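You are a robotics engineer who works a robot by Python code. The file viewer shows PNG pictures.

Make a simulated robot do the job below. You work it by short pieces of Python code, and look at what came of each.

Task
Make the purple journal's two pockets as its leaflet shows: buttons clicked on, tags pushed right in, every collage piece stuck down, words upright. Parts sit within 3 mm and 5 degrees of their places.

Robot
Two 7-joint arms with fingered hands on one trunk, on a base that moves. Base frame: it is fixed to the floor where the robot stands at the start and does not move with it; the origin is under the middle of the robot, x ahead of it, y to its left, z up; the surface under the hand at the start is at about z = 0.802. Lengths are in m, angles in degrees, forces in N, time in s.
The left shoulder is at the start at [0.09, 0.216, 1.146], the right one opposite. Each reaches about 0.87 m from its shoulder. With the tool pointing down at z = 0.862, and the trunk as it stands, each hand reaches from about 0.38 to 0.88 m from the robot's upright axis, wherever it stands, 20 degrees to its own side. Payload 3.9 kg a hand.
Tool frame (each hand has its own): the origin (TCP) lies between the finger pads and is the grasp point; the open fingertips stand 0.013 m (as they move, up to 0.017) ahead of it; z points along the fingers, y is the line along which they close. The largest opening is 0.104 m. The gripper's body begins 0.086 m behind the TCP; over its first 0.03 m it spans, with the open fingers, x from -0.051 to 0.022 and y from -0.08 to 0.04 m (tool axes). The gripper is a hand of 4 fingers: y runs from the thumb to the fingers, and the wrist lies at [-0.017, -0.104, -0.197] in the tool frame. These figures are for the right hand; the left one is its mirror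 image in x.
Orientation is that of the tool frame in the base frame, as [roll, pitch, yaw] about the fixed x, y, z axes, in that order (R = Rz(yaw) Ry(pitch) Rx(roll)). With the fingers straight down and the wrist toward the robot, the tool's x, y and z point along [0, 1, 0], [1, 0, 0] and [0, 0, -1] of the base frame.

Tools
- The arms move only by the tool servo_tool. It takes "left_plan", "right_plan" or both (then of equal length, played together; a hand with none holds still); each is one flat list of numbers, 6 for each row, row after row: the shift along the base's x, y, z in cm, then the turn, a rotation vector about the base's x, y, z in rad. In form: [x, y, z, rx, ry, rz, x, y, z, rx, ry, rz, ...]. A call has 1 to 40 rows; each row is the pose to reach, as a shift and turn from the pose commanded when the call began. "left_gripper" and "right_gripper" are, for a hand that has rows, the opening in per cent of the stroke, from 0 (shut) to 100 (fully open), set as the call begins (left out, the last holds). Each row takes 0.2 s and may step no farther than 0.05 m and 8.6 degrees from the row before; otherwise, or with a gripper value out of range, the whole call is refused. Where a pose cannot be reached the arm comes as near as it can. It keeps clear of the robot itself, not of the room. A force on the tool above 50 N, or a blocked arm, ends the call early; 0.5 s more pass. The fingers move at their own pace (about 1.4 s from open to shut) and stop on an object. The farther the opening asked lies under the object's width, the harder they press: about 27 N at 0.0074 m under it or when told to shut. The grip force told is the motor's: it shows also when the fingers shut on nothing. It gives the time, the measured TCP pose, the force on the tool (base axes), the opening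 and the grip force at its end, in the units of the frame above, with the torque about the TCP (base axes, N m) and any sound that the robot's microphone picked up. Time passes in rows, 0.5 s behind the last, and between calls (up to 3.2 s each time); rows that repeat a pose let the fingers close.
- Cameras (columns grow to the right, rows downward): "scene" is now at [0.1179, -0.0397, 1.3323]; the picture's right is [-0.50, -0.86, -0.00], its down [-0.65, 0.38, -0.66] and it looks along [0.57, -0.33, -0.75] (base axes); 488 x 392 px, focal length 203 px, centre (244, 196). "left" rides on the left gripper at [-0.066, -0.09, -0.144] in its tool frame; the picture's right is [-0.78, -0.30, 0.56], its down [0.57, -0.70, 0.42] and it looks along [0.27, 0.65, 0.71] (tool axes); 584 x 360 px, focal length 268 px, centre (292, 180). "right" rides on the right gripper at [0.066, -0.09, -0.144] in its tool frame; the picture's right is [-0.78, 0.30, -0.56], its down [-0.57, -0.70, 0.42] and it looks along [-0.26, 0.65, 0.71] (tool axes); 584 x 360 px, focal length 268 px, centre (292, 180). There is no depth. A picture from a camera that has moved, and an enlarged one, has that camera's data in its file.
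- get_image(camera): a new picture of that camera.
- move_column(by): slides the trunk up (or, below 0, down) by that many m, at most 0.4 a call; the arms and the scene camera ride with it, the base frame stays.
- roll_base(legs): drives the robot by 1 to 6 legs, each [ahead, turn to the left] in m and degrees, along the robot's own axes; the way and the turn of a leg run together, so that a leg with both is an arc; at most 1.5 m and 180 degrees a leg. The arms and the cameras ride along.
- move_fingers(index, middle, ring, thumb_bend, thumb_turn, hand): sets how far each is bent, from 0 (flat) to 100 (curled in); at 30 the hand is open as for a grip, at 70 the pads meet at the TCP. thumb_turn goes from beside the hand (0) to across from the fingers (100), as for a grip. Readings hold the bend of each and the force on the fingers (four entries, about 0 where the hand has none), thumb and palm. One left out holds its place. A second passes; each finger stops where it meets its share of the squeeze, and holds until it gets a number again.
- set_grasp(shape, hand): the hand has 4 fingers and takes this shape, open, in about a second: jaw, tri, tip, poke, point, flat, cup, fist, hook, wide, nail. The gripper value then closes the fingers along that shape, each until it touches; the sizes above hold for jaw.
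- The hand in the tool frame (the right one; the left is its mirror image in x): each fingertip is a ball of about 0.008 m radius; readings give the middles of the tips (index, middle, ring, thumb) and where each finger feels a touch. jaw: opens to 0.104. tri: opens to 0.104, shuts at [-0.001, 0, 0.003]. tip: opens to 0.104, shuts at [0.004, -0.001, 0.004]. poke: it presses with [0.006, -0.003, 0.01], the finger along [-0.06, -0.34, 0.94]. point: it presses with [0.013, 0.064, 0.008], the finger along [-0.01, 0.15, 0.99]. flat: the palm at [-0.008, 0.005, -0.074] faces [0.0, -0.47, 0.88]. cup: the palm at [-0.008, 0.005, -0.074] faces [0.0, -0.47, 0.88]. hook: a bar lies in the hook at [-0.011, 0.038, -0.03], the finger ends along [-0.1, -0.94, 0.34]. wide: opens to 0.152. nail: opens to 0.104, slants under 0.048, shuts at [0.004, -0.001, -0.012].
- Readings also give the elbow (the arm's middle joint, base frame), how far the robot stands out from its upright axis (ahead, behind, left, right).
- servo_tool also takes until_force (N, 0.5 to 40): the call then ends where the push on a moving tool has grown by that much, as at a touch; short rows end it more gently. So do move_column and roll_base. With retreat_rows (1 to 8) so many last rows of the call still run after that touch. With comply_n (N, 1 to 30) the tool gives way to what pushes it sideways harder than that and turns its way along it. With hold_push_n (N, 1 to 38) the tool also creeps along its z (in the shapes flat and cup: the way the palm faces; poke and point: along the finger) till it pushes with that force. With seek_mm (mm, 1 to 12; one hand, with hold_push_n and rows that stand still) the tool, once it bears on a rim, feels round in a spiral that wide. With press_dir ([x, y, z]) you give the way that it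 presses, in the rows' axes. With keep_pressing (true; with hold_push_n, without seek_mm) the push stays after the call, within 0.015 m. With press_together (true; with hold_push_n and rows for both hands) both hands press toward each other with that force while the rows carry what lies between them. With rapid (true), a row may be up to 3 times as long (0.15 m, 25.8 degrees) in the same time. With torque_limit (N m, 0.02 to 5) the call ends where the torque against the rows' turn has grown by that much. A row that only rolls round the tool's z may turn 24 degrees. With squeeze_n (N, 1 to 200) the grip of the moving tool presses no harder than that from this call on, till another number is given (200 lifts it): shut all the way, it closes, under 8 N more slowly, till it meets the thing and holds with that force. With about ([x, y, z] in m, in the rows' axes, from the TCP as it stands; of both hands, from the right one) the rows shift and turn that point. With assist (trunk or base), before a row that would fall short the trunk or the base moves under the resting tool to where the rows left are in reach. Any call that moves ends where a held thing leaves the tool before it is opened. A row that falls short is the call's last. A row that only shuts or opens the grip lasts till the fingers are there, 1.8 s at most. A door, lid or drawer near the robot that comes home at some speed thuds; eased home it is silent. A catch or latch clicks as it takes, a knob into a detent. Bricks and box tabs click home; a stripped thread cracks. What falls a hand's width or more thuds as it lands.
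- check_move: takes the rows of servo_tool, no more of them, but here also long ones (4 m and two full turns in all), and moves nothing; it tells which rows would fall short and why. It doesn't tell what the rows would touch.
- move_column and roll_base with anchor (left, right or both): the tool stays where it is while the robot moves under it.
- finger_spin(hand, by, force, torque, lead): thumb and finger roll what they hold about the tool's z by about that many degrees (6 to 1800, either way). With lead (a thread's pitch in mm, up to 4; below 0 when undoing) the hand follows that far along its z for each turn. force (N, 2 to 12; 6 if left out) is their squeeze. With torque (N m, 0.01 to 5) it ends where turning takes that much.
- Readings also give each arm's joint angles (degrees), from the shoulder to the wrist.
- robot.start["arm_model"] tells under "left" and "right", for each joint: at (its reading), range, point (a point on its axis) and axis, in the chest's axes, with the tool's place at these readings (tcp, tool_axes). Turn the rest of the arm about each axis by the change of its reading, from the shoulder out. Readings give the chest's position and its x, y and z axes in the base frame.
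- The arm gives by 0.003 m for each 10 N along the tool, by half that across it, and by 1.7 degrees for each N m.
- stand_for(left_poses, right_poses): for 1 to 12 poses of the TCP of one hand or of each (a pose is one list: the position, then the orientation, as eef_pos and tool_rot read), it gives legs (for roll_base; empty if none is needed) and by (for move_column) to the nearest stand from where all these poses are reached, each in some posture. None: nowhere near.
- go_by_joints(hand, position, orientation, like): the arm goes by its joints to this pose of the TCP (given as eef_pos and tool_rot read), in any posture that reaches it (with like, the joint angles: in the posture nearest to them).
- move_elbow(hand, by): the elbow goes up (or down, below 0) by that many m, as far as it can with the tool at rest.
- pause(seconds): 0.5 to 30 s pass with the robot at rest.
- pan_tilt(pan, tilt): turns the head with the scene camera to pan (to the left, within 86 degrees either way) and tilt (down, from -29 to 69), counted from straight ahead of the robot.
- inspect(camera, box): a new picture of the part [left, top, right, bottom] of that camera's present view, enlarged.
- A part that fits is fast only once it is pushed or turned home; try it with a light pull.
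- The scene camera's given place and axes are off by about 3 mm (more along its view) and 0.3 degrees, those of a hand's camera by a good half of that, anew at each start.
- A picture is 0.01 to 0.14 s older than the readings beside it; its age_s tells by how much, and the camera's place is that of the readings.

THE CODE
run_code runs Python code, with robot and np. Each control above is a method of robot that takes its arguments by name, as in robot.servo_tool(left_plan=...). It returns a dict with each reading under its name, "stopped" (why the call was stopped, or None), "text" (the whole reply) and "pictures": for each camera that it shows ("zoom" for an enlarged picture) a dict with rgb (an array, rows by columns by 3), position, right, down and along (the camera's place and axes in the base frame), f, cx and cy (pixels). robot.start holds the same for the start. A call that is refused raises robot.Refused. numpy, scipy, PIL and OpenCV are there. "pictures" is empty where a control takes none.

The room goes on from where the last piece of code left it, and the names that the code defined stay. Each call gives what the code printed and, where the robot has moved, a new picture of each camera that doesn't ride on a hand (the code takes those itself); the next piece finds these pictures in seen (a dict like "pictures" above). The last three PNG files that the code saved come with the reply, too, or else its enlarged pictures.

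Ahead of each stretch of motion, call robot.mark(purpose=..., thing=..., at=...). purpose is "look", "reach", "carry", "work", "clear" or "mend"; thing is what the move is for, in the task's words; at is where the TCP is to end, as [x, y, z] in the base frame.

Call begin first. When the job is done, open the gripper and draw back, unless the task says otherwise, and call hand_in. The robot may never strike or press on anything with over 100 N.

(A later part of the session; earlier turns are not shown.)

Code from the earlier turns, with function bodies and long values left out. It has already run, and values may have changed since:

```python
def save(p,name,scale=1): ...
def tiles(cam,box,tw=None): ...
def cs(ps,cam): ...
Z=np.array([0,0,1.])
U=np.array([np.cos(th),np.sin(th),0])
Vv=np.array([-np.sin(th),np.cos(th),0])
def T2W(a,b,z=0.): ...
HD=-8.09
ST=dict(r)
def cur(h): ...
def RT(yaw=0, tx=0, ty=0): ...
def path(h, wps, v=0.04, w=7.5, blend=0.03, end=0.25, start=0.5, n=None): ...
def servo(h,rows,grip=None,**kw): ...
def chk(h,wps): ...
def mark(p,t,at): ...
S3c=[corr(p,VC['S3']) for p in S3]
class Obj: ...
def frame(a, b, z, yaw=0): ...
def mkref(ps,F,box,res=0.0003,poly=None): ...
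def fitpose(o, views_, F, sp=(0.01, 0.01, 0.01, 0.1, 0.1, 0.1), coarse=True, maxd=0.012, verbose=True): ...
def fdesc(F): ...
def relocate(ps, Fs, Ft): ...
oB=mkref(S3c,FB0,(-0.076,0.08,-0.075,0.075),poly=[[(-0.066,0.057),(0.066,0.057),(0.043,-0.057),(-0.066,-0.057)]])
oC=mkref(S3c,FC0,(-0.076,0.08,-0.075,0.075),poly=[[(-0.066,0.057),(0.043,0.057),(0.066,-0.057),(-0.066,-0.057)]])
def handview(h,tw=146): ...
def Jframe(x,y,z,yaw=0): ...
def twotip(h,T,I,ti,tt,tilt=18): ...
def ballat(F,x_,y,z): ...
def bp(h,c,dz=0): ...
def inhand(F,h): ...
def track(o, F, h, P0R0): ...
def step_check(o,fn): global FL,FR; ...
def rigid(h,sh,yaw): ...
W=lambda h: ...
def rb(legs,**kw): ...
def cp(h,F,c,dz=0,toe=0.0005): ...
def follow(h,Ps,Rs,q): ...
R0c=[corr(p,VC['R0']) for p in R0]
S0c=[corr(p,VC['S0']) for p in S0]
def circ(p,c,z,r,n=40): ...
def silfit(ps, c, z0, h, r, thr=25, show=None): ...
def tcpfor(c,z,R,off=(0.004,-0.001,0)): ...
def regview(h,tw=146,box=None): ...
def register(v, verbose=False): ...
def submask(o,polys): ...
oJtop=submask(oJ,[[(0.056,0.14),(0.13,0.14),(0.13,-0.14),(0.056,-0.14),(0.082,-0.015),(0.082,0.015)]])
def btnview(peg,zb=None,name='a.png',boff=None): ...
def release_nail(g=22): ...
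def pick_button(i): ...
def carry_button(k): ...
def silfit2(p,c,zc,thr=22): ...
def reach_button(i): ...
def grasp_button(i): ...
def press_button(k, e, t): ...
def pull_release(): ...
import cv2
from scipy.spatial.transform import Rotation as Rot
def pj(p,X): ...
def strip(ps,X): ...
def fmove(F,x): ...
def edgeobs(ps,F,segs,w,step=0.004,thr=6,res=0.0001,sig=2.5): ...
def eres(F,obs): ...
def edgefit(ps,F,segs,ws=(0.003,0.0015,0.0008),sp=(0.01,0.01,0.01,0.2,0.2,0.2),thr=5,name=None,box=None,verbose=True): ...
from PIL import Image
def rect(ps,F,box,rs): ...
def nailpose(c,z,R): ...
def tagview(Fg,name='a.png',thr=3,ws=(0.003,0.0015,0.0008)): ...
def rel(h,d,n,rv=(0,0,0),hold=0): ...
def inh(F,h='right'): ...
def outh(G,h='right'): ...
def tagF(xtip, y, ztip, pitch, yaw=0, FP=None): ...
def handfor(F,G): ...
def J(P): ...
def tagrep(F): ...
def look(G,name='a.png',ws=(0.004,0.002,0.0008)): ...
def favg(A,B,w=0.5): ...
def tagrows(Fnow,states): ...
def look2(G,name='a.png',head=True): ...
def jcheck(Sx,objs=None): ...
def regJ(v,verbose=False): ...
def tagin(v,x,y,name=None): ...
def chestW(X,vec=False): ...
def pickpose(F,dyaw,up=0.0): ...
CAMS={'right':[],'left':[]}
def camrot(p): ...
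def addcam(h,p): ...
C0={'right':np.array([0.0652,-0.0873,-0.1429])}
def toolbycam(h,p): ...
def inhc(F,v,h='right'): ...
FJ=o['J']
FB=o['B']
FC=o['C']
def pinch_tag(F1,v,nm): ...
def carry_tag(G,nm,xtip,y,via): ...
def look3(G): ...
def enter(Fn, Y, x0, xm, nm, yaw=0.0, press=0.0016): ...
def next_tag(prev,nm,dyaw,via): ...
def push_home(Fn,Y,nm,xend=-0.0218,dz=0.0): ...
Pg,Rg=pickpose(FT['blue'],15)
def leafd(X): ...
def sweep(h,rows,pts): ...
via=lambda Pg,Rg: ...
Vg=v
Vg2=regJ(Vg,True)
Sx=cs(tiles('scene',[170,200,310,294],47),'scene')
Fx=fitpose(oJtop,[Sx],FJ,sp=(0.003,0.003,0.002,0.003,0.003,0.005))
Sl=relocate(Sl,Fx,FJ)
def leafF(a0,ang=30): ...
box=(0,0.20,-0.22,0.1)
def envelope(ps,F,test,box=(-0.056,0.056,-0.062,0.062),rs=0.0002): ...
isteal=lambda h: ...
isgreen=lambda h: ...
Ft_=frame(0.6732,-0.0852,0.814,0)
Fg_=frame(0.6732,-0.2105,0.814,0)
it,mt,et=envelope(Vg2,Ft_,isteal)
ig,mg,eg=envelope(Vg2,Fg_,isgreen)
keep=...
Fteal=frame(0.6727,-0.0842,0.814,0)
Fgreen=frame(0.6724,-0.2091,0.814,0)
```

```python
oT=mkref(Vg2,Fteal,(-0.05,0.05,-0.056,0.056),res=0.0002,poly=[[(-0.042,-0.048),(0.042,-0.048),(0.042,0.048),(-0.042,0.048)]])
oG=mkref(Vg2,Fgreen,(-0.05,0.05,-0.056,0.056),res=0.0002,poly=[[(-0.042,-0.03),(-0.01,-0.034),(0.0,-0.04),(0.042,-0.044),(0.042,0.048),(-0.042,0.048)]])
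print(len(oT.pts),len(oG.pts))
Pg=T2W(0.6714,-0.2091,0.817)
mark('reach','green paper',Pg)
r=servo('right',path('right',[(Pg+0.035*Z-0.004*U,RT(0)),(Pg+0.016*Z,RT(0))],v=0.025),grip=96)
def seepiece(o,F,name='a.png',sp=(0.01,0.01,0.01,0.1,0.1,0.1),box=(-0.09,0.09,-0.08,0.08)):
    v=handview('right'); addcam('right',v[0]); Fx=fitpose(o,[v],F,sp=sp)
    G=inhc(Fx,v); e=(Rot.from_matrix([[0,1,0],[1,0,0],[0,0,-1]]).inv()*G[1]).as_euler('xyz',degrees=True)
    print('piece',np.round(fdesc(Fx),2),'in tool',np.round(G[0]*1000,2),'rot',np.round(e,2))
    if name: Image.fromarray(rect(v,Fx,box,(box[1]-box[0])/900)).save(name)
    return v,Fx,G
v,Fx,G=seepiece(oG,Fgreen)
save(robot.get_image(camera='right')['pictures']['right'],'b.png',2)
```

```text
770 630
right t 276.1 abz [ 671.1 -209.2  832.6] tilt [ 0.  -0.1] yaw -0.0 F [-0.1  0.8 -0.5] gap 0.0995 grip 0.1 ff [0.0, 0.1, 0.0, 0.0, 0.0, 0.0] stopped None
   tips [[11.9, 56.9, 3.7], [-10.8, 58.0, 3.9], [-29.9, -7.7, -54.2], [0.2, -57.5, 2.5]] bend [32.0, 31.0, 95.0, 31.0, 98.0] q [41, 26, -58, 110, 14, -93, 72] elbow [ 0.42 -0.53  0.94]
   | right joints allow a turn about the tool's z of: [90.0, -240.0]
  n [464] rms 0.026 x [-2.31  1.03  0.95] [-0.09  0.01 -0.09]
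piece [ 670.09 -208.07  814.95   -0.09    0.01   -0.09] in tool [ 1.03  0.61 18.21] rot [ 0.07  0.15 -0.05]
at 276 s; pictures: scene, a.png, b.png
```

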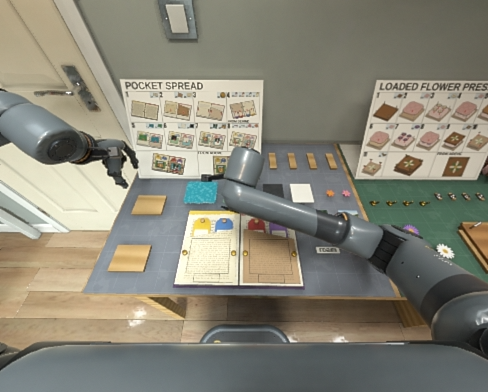

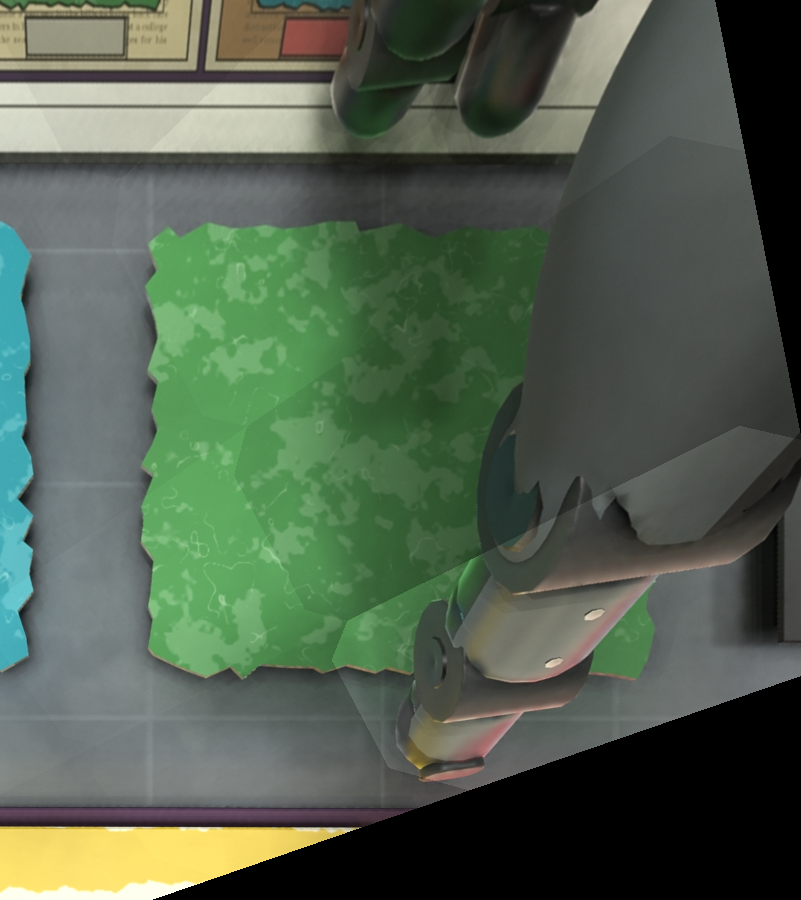

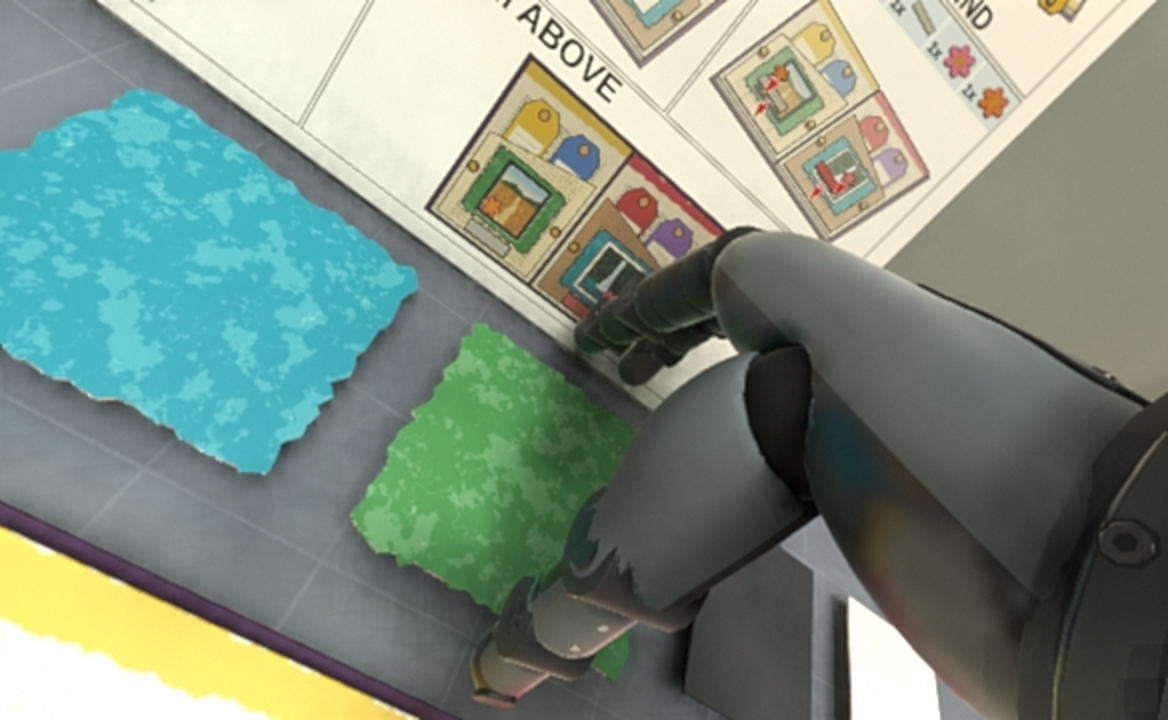

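```python
print(np.mean([c[0] for c in CAMS['right']],0)*1000,np.std([c[0] for c in CAMS['right']],0)*1000,len(CAMS['right']))
P,R=cur('right'); d=R.apply(G[0]-np.array([0.0005,0.0,0.0027]))
r=servo('right',rel('right',d,3))
v,Fx,G=seepiece(oG,Fgreen)
```

```text
[  64.21998178  -88.26835669 -142.10568065] [0.84023903 0.8151992  0.79657684] 15
right t 277.0 abz [ 672.1 -209.2  817.5] tilt [-0.1 -0.2] yaw -0.0 F [-0.4 -0.4 -0.6] gap 0.0996 grip 0.1 ff [0.0, 0.0, 0.0, 0.1, 0.1, 0.0] stopped None
   tips [[11.9, 56.9, 3.7], [-10.8, 58.0, 3.9], [-29.9, -7.7, -54.2], [0.2, -57.5, 2.5]] bend [32.0, 31.0, 95.0, 31.0, 98.0] q [40, 26, -59, 109, 13, -91, 72] elbow [ 0.42 -0.53  0.93]
   | right joints allow a turn about the tool's z of: [40.0, -240.0]
  n [427] rms 0.027 x [-0.68  0.08  0.14] [-0.12  0.01 -0.08]
piece [ 671.72 -209.02  814.14   -0.12    0.01   -0.08] in tool [1.12 0.09 2.68] rot [ 0.11  0.14 -0.03]
at 277 s; pictures: scene, a.png
```

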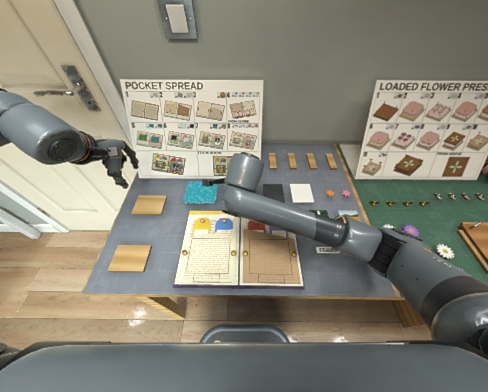

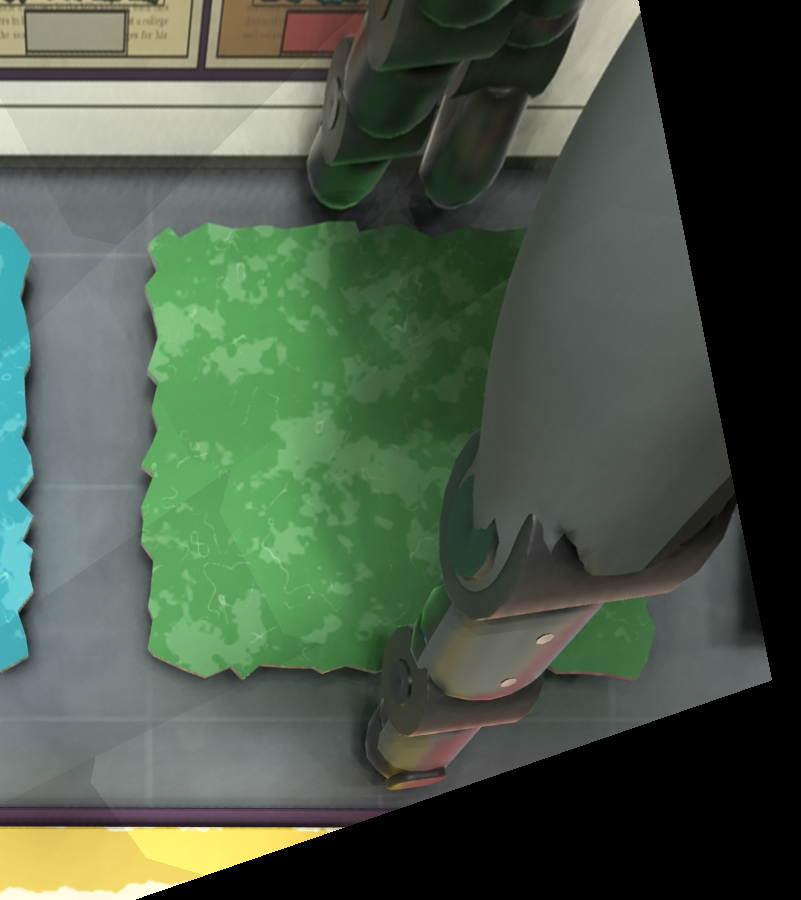

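```python
C0['right']=np.mean([c[0] for c in CAMS['right']],0); BTC=np.array([0.0044,-0.0025,-0.0034])
r=servo('right',rel('right',-0.0006*Z,1,hold=2),grip=75,squeeze_n=5)
v,Fx,G=seepiece(oG,Fgreen)
```

```text
right t 278.6 abz [ 672.1 -207.5  817. ] tilt [-0.1 -0.1] yaw -0.0 F [0.1 0.  0.3] gap 0.0854 grip 5.2 ff [2.0, 3.0, 0.0, 0.1, 4.9, 0.1] stopped None
   tips [[10.7, 49.5, 3.8], [-10.6, 49.4, 4.1], [-30.3, -6.5, -60.6], [-0.5, -50.8, 3.4]] bend [37.0, 38.0, 100.0, 37.0, 98.0] q [40, 26, -59, 109, 13, -91, 72] elbow [ 0.42 -0.53  0.93]
   | right joints allow a turn about the tool's z of: [40.0, -240.0]
  n [425] rms 0.031 x [ 0.13  0.25 -0.2 ] [-0.53 -0.15 -0.46]
piece [ 672.53 -208.85  813.8    -0.53   -0.15   -0.46] in tool [ 0.17 -0.16  2.37] rot [-0.4   0.09 -0.35]
at 279 s; pictures: scene, a.png
```

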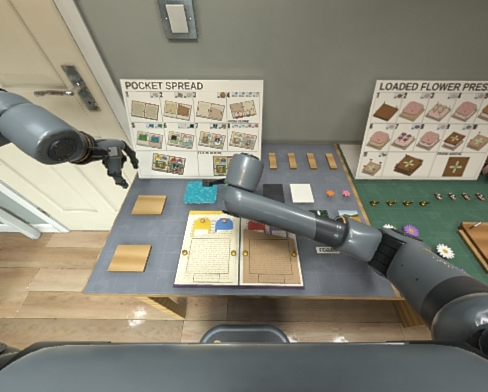

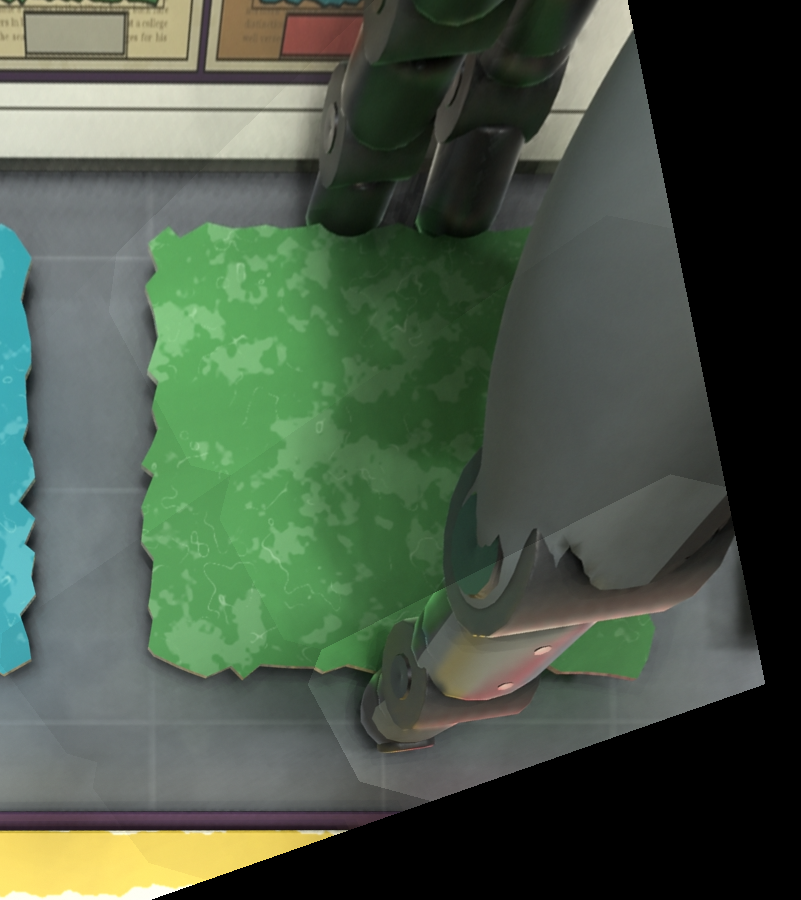

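```python
def pocketF(side,x=-0.003,y=0.0,z=0.822):
    # place on a pocket: half way between the pocket's own print and the journal's nominal place
    FP=FC if side>0 else FB; Fn=Jframe(0,0.078*side,0)
    F=favg(FP,Fn,0.35); O=F[0]+F[1].apply([x,y,0]); O[2]=z
    return (O,Rot.from_euler('z',F[1].as_euler('xyz')[2]))
mark('carry','green paper',pocketF(1)[0]+0.009*Z)
Gg=inh(Fx)
r=servo('right',np.array([[0,0,0.6,0,0,0],[0,0,1.6,0,0,0],[0,0,2.6,0,0,0],[0,0,3.3,0,0,0]]))
v,Fx,G=seepiece(oG,outh(Gg))
```

```text
right t 279.8 abz [ 671.5 -209.6  850. ] tilt [-0.1 -0.1] yaw -0.0 F [ 0.2  0.5 -0.6] gap 0.0854 grip 5.1 ff [2.1, 3.1, 0.0, 0.0, 4.8, 0.1] stopped None
   tips [[10.7, 49.5, 3.8], [-10.6, 49.4, 4.1], [-29.9, -4.3, -62.7], [-0.5, -50.8, 3.4]] bend [37.0, 38.0, 100.0, 37.0, 99.0] q [43, 26, -57, 112, 16, -95, 72] elbow [ 0.43 -0.53  0.94]
   | right joints allow a turn about the tool's z of: [30.0, -240.0]
  n [413] rms 0.033 x [-2.46  1.64  0.68] [-0.57  0.07  0.09]
piece [ 669.47 -209.3   847.45   -1.1    -0.08   -0.37] in tool [ 0.15 -0.18  2.41] rot [-1.01  0.06 -0.31]
at 280 s; pictures: scene, a.png
```

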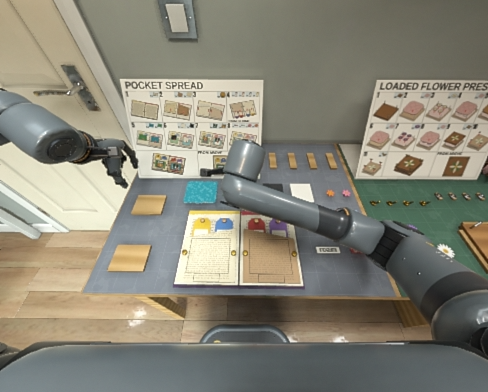

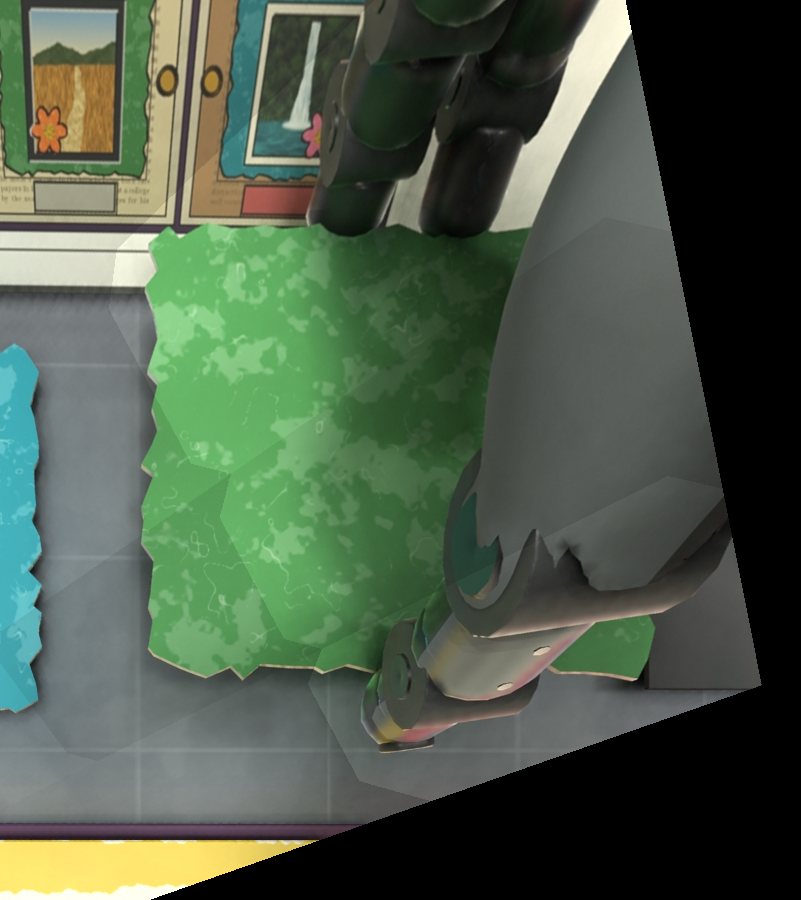

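```python
Gg=inh(Fx)
r=rb([[-0.18,0]]); print(r['stopped'],r['robot x, y, heading'])
Gc=G
def over(Ftarget,Gc,dz):
    H=handfor((Ftarget[0]+dz*Z,Ftarget[1]),Gc); return H
H=over(pocketF(1),Gc,0.017)
wps=[(H[0]+0.007*Z-0.02*Vv+0.005*U,H[1]),H]
print(chk('right',wps))
r=servo('right',path('right',wps,v=0.025))
v,Fx,G=seepiece(oG,outh(Gg))
save(robot.get_image(camera='right')['pictures']['right'],'b.png',2)
```

```text
[-0.0831, -0.2233, -7.6] None
left t 281.9 abz [456.6  87.9 929.5] tilt [0.1 0.1] yaw 5.0 F [ 0.6 -0.3  0.3] gap 0.0541 grip 0.1 ff [0.0, 0.0, 0.1, 0.0, 0.0, 0.0] stopped None
   tips [[-10.0, 34.0, 4.0], [11.0, -3.2, -46.2], [30.0, -6.9, -53.5], [0.0, -34.8, 3.4]] bend [49.0, 93.0, 95.0, 50.0, 100.0] q [16, 100, -16, 116, -104, 55, -139] elbow [0.06 0.27 1.17]
right t 281.9 abz [ 492.7 -210.7  849.5] tilt [-0.1 -0.1] yaw -0.2 F [-0.   0.3 -0.4] gap 0.0854 grip 4.7 ff [1.9, 3.2, 0.0, 0.0, 5.1, 0.1] stopped None
   tips [[10.7, 49.5, 3.8], [-10.6, 49.4, 4.1], [-29.9, -4.3, -62.7], [-0.9, -50.8, 3.5]] bend [37.0, 38.0, 100.0, 37.0, 99.0] q [43, 26, -57, 112, 16, -95, 72] elbow [ 0.25 -0.53  0.94]
None [-0.0831, -0.2233, -7.6]
every row is in reach
right fingertips at the last pose, as now bent (base frame): [[0.486, -0.196, 0.838], [0.483, -0.218, 0.838], [0.425, -0.23, 0.903], [0.384, -0.194, 0.838]]
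None
right t 283.3 abz [ 458.  -135.7  842.7] tilt [-0.2  1.2] yaw 0.3 F [-0.2 -0.6 -0.1] gap 0.0853 grip 5.0 ff [1.8, 3.0, 0.0, 0.0, 4.7, 0.0] stopped None
   tips [[10.7, 49.5, 3.8], [-10.6, 49.4, 4.1], [-29.9, -4.3, -62.7], [-0.9, -50.8, 3.5]] bend [37.0, 38.0, 100.0, 38.0, 99.0] q [45, 16, -63, 106, 12, -98, 78] elbow [ 0.25 -0.48  0.94]
   | right joints allow a turn about the tool's z of: [30.0, -250.0]
  n [414] rms 0.033 x [ 2.58 -1.99  0.81] [-0.3   0.16  0.34]
piece [ 458.53 -137.36  840.97   -0.1    -0.02    0.27] in tool [-0.1  -0.27  2.37] rot [-1.13  0.14 -0.04]
at 283 s; pictures: scene, a.png, b.png
```

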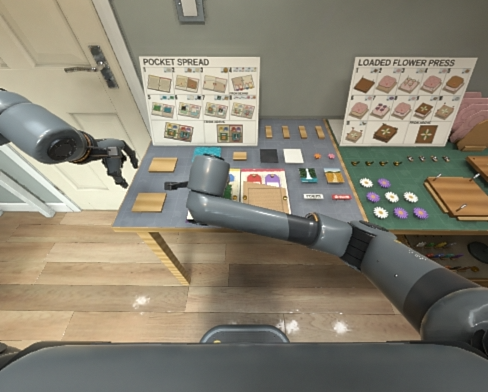

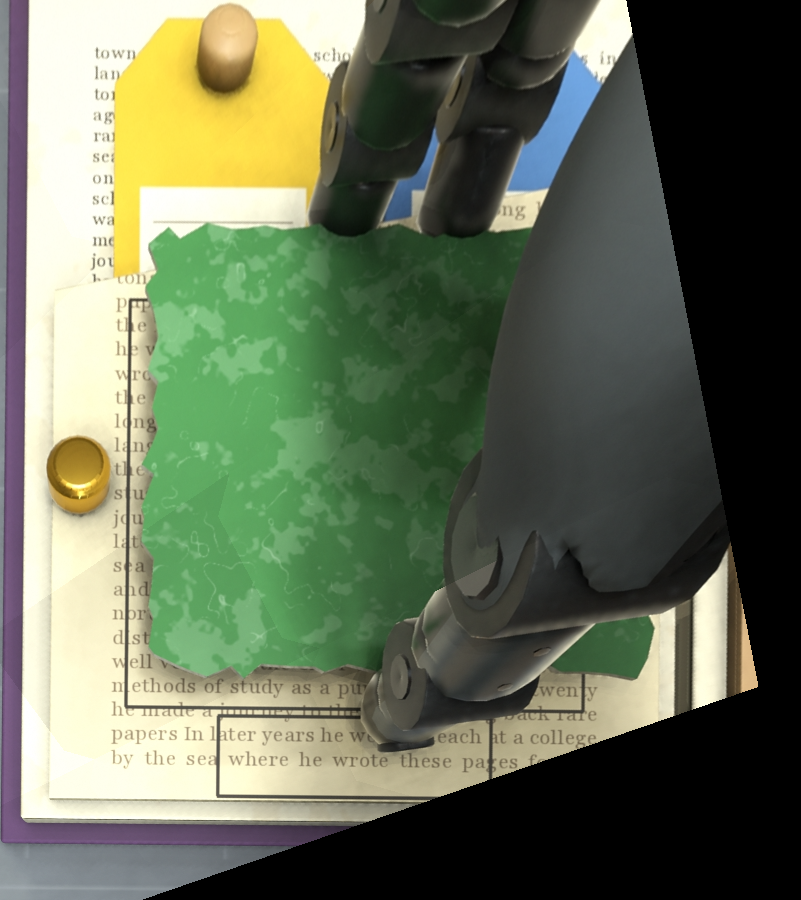

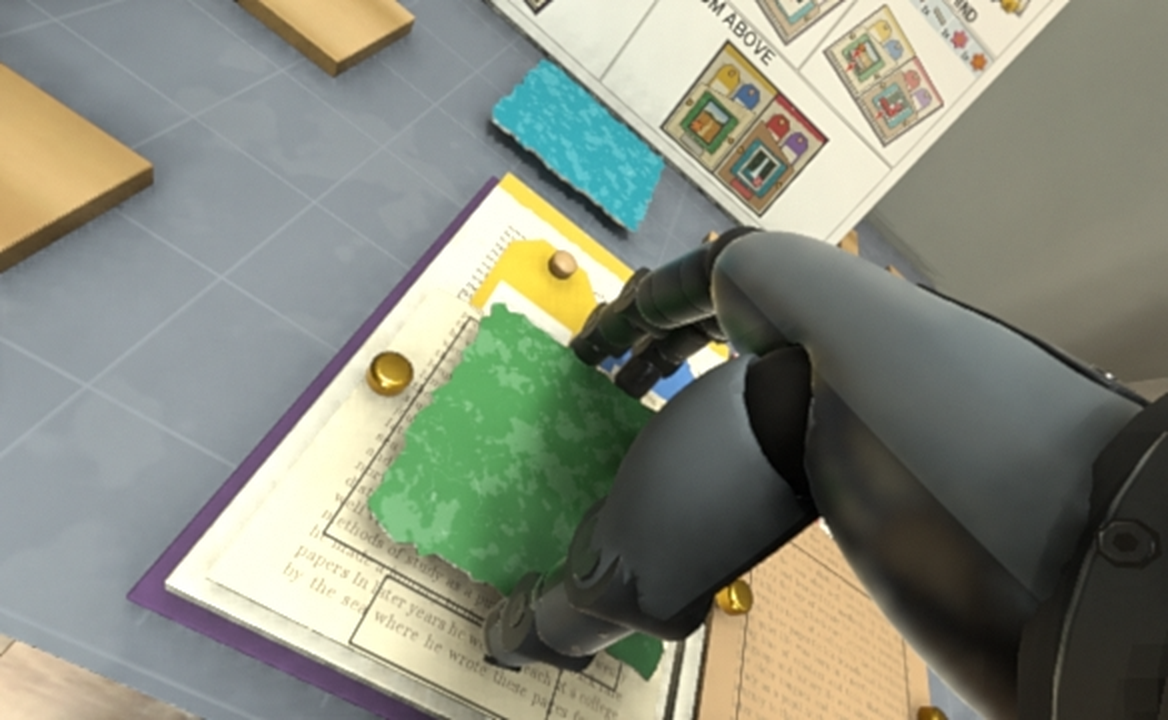

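```python
def relF(A,B): return (A[1].inv().apply(B[0]-A[0]),A[1].inv()*B[1])
def cmpF(A,L): return (A[0]+A[1].apply(L[0]),A[1]*L[1])
def lrep(nm,L): print(nm,np.round(L[0]*1000,2),np.round(L[1].as_euler('xyz',degrees=True),2))
Fp=fitpose(oC,[v],FC,sp=(0.004,0.004,0.003,0.004,0.004,0.02)); lrep('piece on pocket',relF(Fp,Fx))
Fj=fitpose(oJtop,[v],FJ,sp=(0.004,0.004,0.003,0.004,0.004,0.02)); lrep('pocket on journal',relF(Fj,Fp)); lrep('old',relF(FJ,FC)); lrep('brown',relF(FJ,FB))
print(fdesc(Fp),fdesc(Fj))
im=rect(v,Fp,(-0.08,0.08,-0.08,0.08),0.00016)
def drawbox(im,box,rs,x0,x1,y0,y1,col=(255,0,0)):
    cv2.rectangle(im,(int(round((box[3]-y1)/rs)),int(round((box[1]-x1)/rs))),(int(round((box[3]-y0)/rs)),int(round((box[1]-x0)/rs))),col,1)
drawbox(im,(-0.08,0.08,-0.08,0.08),0.00016,-0.049,0.043,-0.052,0.052); drawbox(im,(-0.08,0.08,-0.08,0.08),0.00016,-0.068,-0.052,-0.03,0.03)
Image.fromarray(im).save('a.png')
```

```text
n [139] rms 0.042 x [-1.31 -0.27  1.45] [-0.03  0.02 -0.5 ]
piece on pocket [-2.16 -1.55 19.6 ] [-0.03 -0.08  0.57]
  n [14] rms 0.025 x [-0.73 -0.43  1.64] [ 0.04 -0.05  0.05]
pocket on journal [-0.55 78.25  3.64] [-0.11  0.1  -0.1 ]
old [-0.05 78.09  3.89] [-0.03  0.04  0.45]
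brown [ -0.92 -78.67   4.15] [ 0.08 -0.1   0.01]
[ 460.68 -135.84  821.37   -0.06    0.06   -0.31] [ 460.94 -214.09  817.66    0.04   -0.04   -0.21]
at 283 s; pictures: a.png
```

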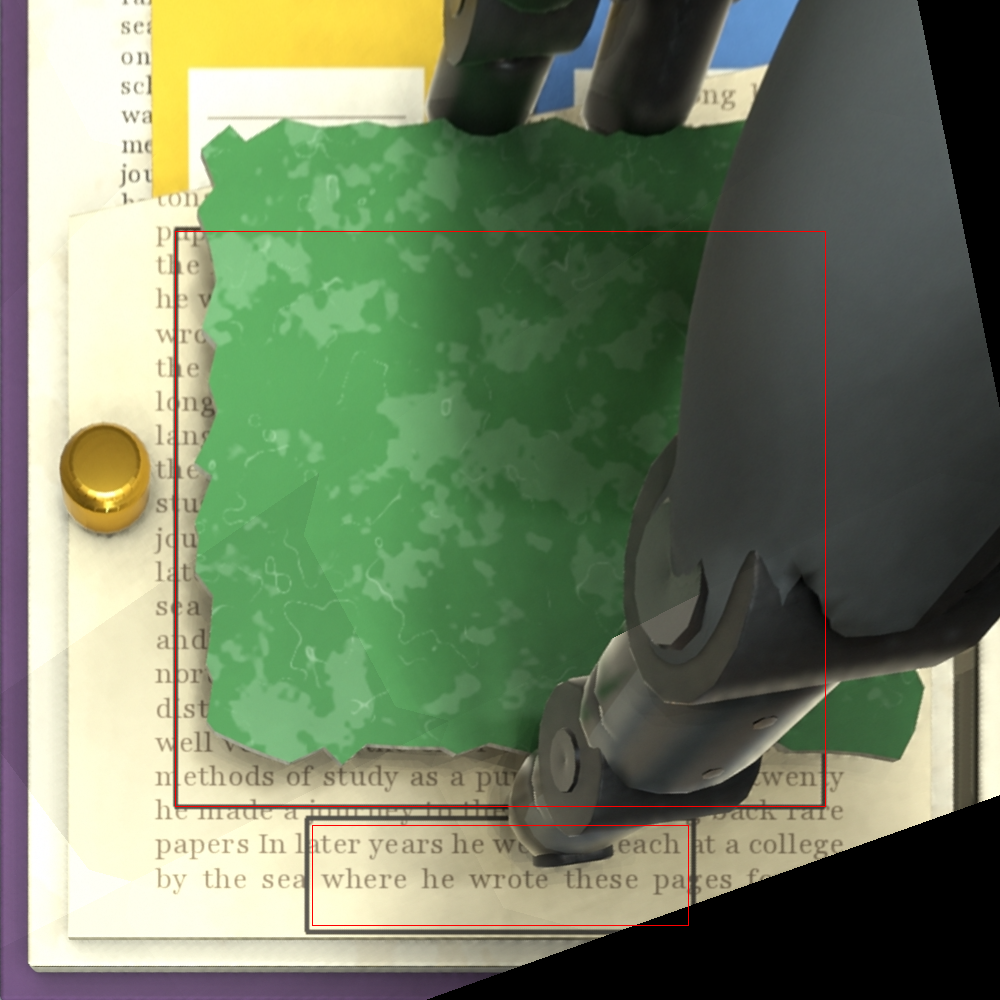

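```python
def moveto_local(Fp,Fx,x,y,z,yaw=0,n=2,hold=0,**kw):
    # move the hand so that the held piece comes to (x,y,z,yaw) of the seen pocket frame; tilt is levelled
    Ft=cmpF(Fp,(np.array([x,y,z]),Rot.from_euler('z',yaw,degrees=True)))
    P,R=cur('right'); H=handfor(Ft,inh(Fx))
    return servo('right',rel('right',H[0]-P,n,(H[1]*R.inv()).as_rotvec(),hold),**kw)
def seeon(o,Fg,side,name='a.png'):
    v,Fx,G=seepiece(o,Fg,name=None)
    Fp=fitpose(oC if side>0 else oB,[v],FC if side>0 else FB,sp=(0.004,0.004,0.003,0.004,0.004,0.02)); L=relF(Fp,Fx); lrep('on pocket',L)
    if name: Image.fromarray(rect(v,(Fp[0]+0.002*Z,Fp[1]),(-0.08,0.08,-0.08,0.08),0.00018)).save(name)
    return v,Fx,Fp,L
Gg=inh(Fx)
r=moveto_local(Fp,Fx,-0.0027,0,0.0112)
v,Fx,Fp,L=seeon(oG,outh(Gg),1)
```

```text
right t 284.2 abz [ 458.4 -134.8  833.4] tilt [-0.1  1.2] yaw -0.2 F [-0.2  0.1 -0.1] gap 0.0853 grip 5.0 ff [1.9, 2.8, 0.0, 0.1, 4.8, 0.0] stopped None
   tips [[10.7, 49.5, 3.8], [-10.6, 49.4, 4.1], [-29.9, -4.3, -62.7], [-0.9, -50.8, 3.5]] bend [37.0, 38.0, 100.0, 38.0, 99.0] q [45, 15, -63, 106, 11, -97, 78] elbow [ 0.25 -0.48  0.93]
   | right joints allow a turn about the tool's z of: [30.0, -250.0]
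  n [409] rms 0.035 x [-1.99  0.8   1.07] [ 0.14 -0.05 -0.03]
piece [ 457.01 -135.68  832.74    0.04    0.03   -0.26] in tool [-0.11 -0.27  2.37] rot [-1.12  0.14 -0.04]
  n [129] rms 0.059 x [-2.55  0.34  1.45] [ 0.01  0.03 -0.55]
on pocket [-2.44 -0.46 11.37] [ 0.06 -0.04  0.1 ]
at 284 s; pictures: scene, a.png
```

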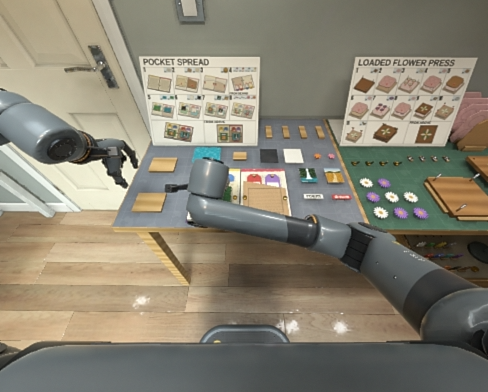

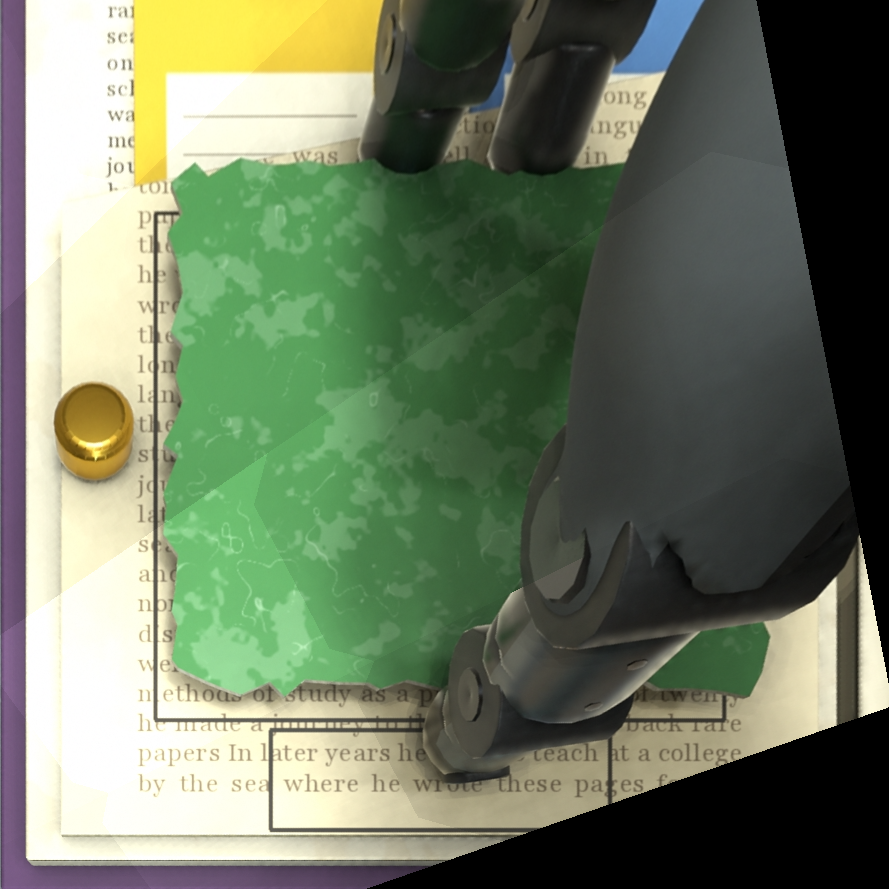

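```python
r=servo('right',rel('right',[0,0,0],1,hold=1),grip=92)
print(r.get('heard'))
v,Fx,Fp,L=seeon(oG,cmpF(Fp,(np.array([-0.0025,-0.0004,0.002]),Rot.identity())),1)
```

```text
right t 285.7 abz [ 458.9 -134.9  833.6] tilt [-0.1  1.2] yaw -0.2 F [0.6 0.4 0.3] gap 0.094 grip 0.0 ff [0.0, 0.0, 0.1, 0.0, 0.1, 0.0] stopped None
   tips [[11.7, 55.3, 4.0], [-11.7, 54.3, 4.4], [-29.7, -7.0, -53.4], [0.1, -56.8, 2.3]] bend [33.0, 33.0, 95.0, 33.0, 98.0] q [45, 15, -63, 106, 11, -97, 78] elbow [ 0.25 -0.48  0.93]
   | right joints allow a turn about the tool's z of: [30.0, -250.0]
None
  n [411] rms 0.032 x [ 0.48 -0.42 -0.12] [-0.01 -0.01  0.38]
piece [ 457.42 -136.04  823.24   -0.03    0.06    0.02] in tool [-0.65 -0.3  12.06] rot [-1.2   0.17  0.24]
  n [134] rms 0.081 x [-2.47  0.24  1.6 ] [ 0.03  0.03 -0.55]
on pocket [-2.1  -0.73  1.72] [-0.03 -0.01  0.38]
at 286 s; pictures: scene, a.png
```

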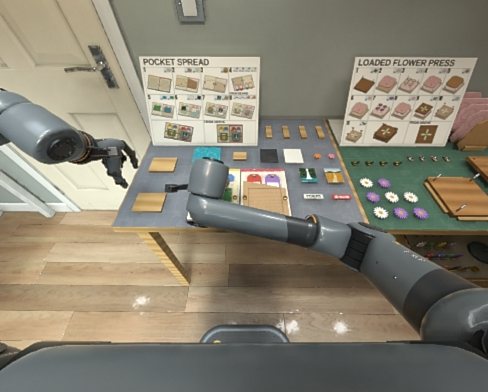

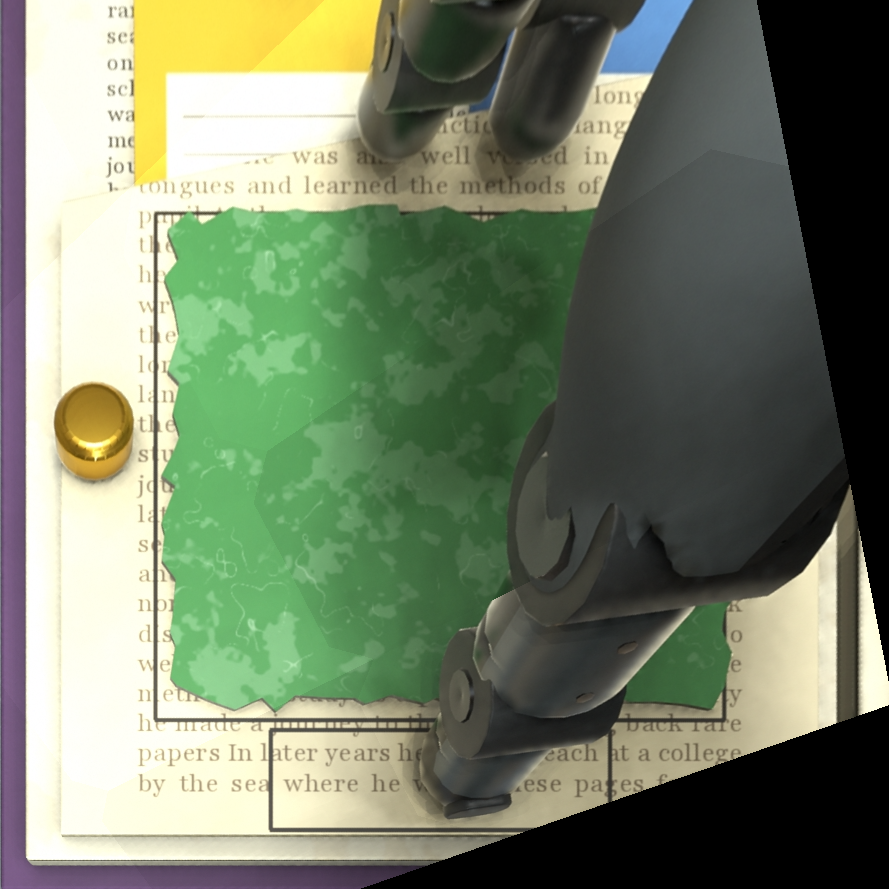

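```python
def press(nm,grip,force=15,up=0.005,shift=(0,0,0),nclose=3,nhold=7):
    P,R=cur('right'); mark('work',nm,P+np.array(shift))
    servo('right',rel('right',up*Z,1))
    servo('right',rel('right',np.array(shift,float),nclose),grip=grip,squeeze_n=200)
    r=servo('right',rel('right',[0,0,0],nhold),hold_push_n=force)
    print('heard',r.get('heard'),'|',[l for l in r['text'].split('\n') if 'touch' in l or 'mean' in l or 'heard' in l or 'push' in l])
    return r
r=press('green paper',42)
v,Fx,Fp,L=seeon(oG,Fx,1)
```

```text
right t 286.2 abz [ 458.8 -135.3  838.3] tilt [-0.1  1.2] yaw -0.2 F [-0.2  0.4 -1.5] gap 0.094 grip 0.0 ff [0.0, 0.0, 0.0, 0.0, 0.0, 0.0] stopped None
   tips [[11.7, 55.3, 4.0], [-11.7, 54.3, 4.4], [-29.7, -7.0, -53.4], [0.1, -56.8, 2.3]] bend [33.0, 33.0, 95.0, 33.0, 98.0] q [46, 16, -63, 106, 12, -98, 79] elbow [ 0.25 -0.48  0.94]
   | right joints allow a turn about the tool's z of: [30.0, -250.0]
right t 288.0 abz [ 458.5 -136.   838.6] tilt [-0.1  1.2] yaw -0.2 F [ 0.4 -0.4  0.7] gap 0.0437 grip 0.0 ff [0.0, 0.0, 0.0, 0.1, 0.0, 0.1] stopped None
   tips [[8.9, 29.2, 4.1], [-11.6, 30.3, 2.8], [-29.7, -7.0, -53.4], [-0.2, -30.4, 3.2]] bend [54.0, 53.0, 95.0, 53.0, 100.0] q [46, 16, -63, 106, 12, -98, 79] elbow [ 0.25 -0.48  0.94]
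   | right joints allow a turn about the tool's z of: [30.0, -250.0]
right t 289.9 abz [ 458.  -134.   834.5] tilt [-0.3  1.4] yaw -0.1 F [ 1.4 -0.  16. ] gap 0.0432 grip 0.1 ff [0.1, 4.9, 0.0, 0.1, 11.2, 0.0] stopped None
   tips [[9.4, 29.6, 4.3], [-10.9, 28.7, 3.6], [-29.7, -7.0, -53.4], [-0.1, -31.0, 3.0]] bend [53.0, 54.0, 95.0, 54.0, 100.0] q [45, 16, -64, 105, 12, -96, 79] elbow [ 0.25 -0.47  0.93]
   | right joints allow a turn about the tool's z of: [30.0, -240.0]
heard None | ['left_mean force: [0.23, -0.04, -0.11]', 'right_mean force: [0.34, -0.66, 12.79]', 'right_touch: [-, [-0.0154, 0.0268, 0.0131], -, [0.0048, -0.0343, 0.0131]]']
  n [363] rms 0.043 x [ 0.11  0.17 -1.22] [-0.03 -0.17  0.01]
piece [ 457.53 -135.88  822.02   -0.06   -0.11    0.04] in tool [-1.49 -0.18 12.43] rot [-1.52  0.18  0.07]
  n [146] rms 0.061 x [-2.36  0.41  0.36] [ 0.05  0.06 -0.53]
on pocket [-2.09 -0.72  1.74] [-0.08 -0.21  0.37]
at 290 s; pictures: scene, a.png
```

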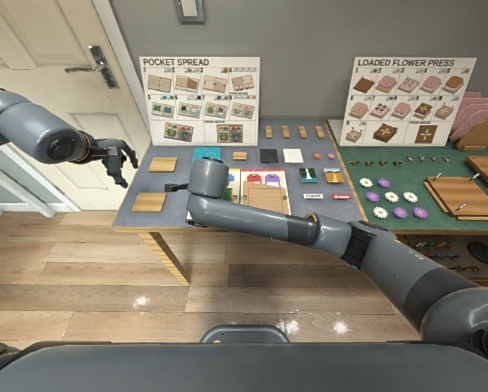

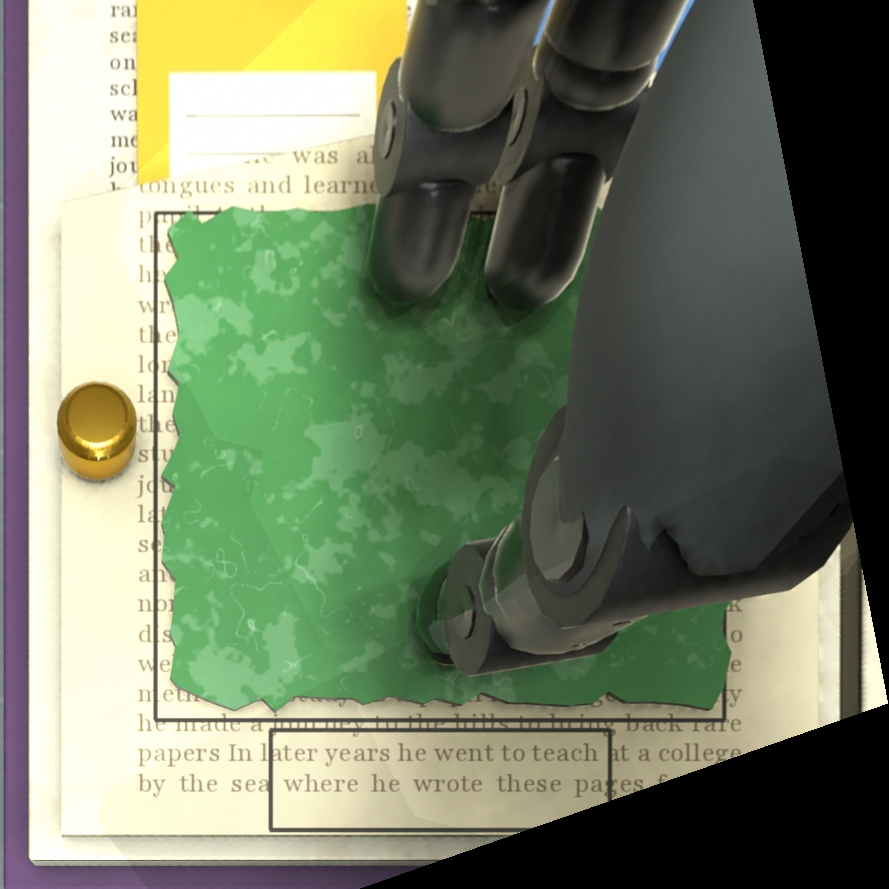

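```python
LG=L
def approach(nm,F,grip,yaw=0,zup=0.856,da=-0.001,via=None):
    P,R=cur('right'); Rg=RT(yaw); Pg=F[0]+da*U; Pg[2]=0.817
    mark('reach',nm,Pg)
    P1=P.copy(); P1[2]=zup; P2=Pg-0.012*(Pg-P)*[1,1,0]/np.linalg.norm((Pg-P)[:2]); P2[2]=zup
    wps=[(P1,None)]+(via or [])+[(P2,Rg),(Pg+0.016*Z,Rg)]
    rows=path('right',wps,v=0.04)
    # leave the pressed piece before the fingers open
    return rows
rows=approach('teal paper',Fteal,96); print(np.round(rows[:3,:3],2)); print(sweep('right',rows,{'tip':(0.012,0.058,0.004),'kn':(0.012,0.066,-0.04)}))
r=servo('right',rows,grip=96)
v,Fx,G=seepiece(oT,Fteal)
```

```text
[[0.72 0.06 2.11]
 [4.23 0.37 2.15]
 [7.91 0.69 2.15]]
{'tip': 12, 'kn': 27}
right t 292.1 abz [671.9 -86.7 824.2] tilt [ 0.3 -0.4] yaw -0.3 F [-0.3  0.5 -0.3] gap 0.1009 grip 0.1 ff [0.0, 0.1, 0.0, 0.1, 0.0, 0.0] stopped None
   tips [[12.8, 57.0, 2.9], [-10.6, 58.1, 4.0], [-29.7, -7.0, -53.4], [0.1, -58.7, 2.3]] bend [32.0, 31.0, 95.0, 34.0, 98.0] q [80, -11, -70, 23, 43, -57, 62] elbow [ 0.28 -0.3   1.06]
   | right joints allow a turn about the tool's z of: [0.0, -40.0]
  n [485] rms 0.029 x [-1.48 -0.51  0.77] [-0.09 -0.05 -0.16]
piece [671.22 -84.71 814.77  -0.09  -0.05  -0.16] in tool [ 2.21 -0.02 10.6 ] rot [ 0.22 -0.38  0.02]
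at 292 s; pictures: scene, a.png
```

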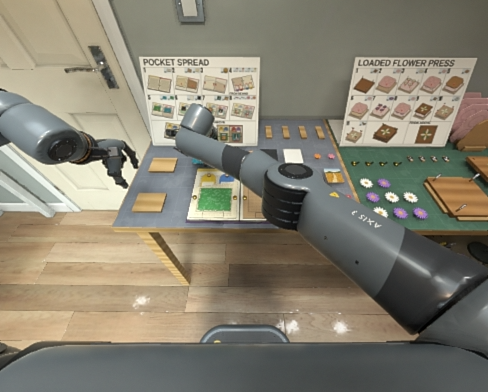

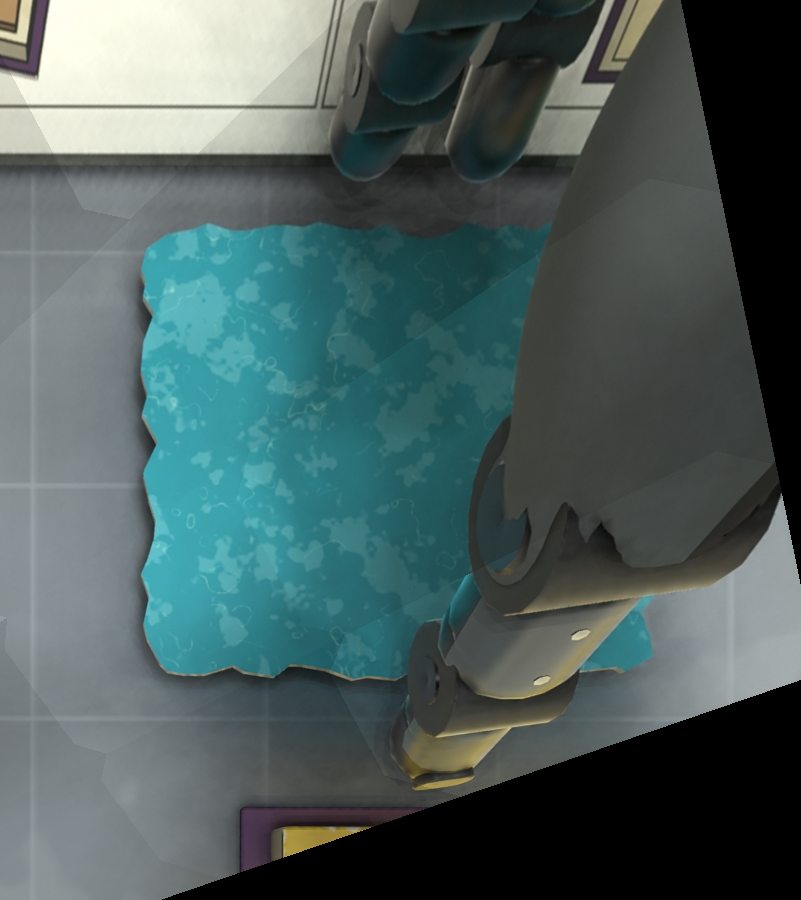

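```python
Sx=cs(tiles('scene',[180,160,300,232],40),'scene')
Fp=fitpose(oC,[Sx],FC,sp=(0.004,0.004,0.001,0.002,0.002,0.02)); Fg=fitpose(oG,[Sx],cmpF(Fp,LG),sp=(0.01,0.01,0.00005,0.0003,0.0003,0.1)); lrep('green',relF(Fp,Fg))
Image.fromarray(rect(Sx,(FJ[0]+np.array([0,0,0.004]),FJ[1]),(-0.09,0.15,-0.17,0.17),0.0003)).save('a.png')
P,R=cur('right'); d=R.apply(G[0]-np.array([0.0005,-0.0002,0.0028])); print(d*1000)
print(chk('right',[(P+d,None),(P+d+0.035*Z,None)]))
print(ST['chest position'])
```

```text
n [259] rms 0.061 x [-0.54  0.42 -0.02] [ 0.    0.02 -0.46]
  n [588] rms 0.042 x [-0.11 -0.18  0.05] [ 0.03  0.04 -0.01]
green [-2.2  -0.91  1.79] [-0.06 -0.17  0.36]
[ 0.37877288  1.61735326 -7.8110707 ]
every row is in reach
right fingertips at the last pose, as now bent (base frame): [[0.711, -0.174, 0.848], [0.709, -0.197, 0.847], [0.642, -0.206, 0.905], [0.595, -0.169, 0.849]]
None
[-0.0796, -0.2239, 1.1236]
at 292 s; pictures: scene, a.png
```

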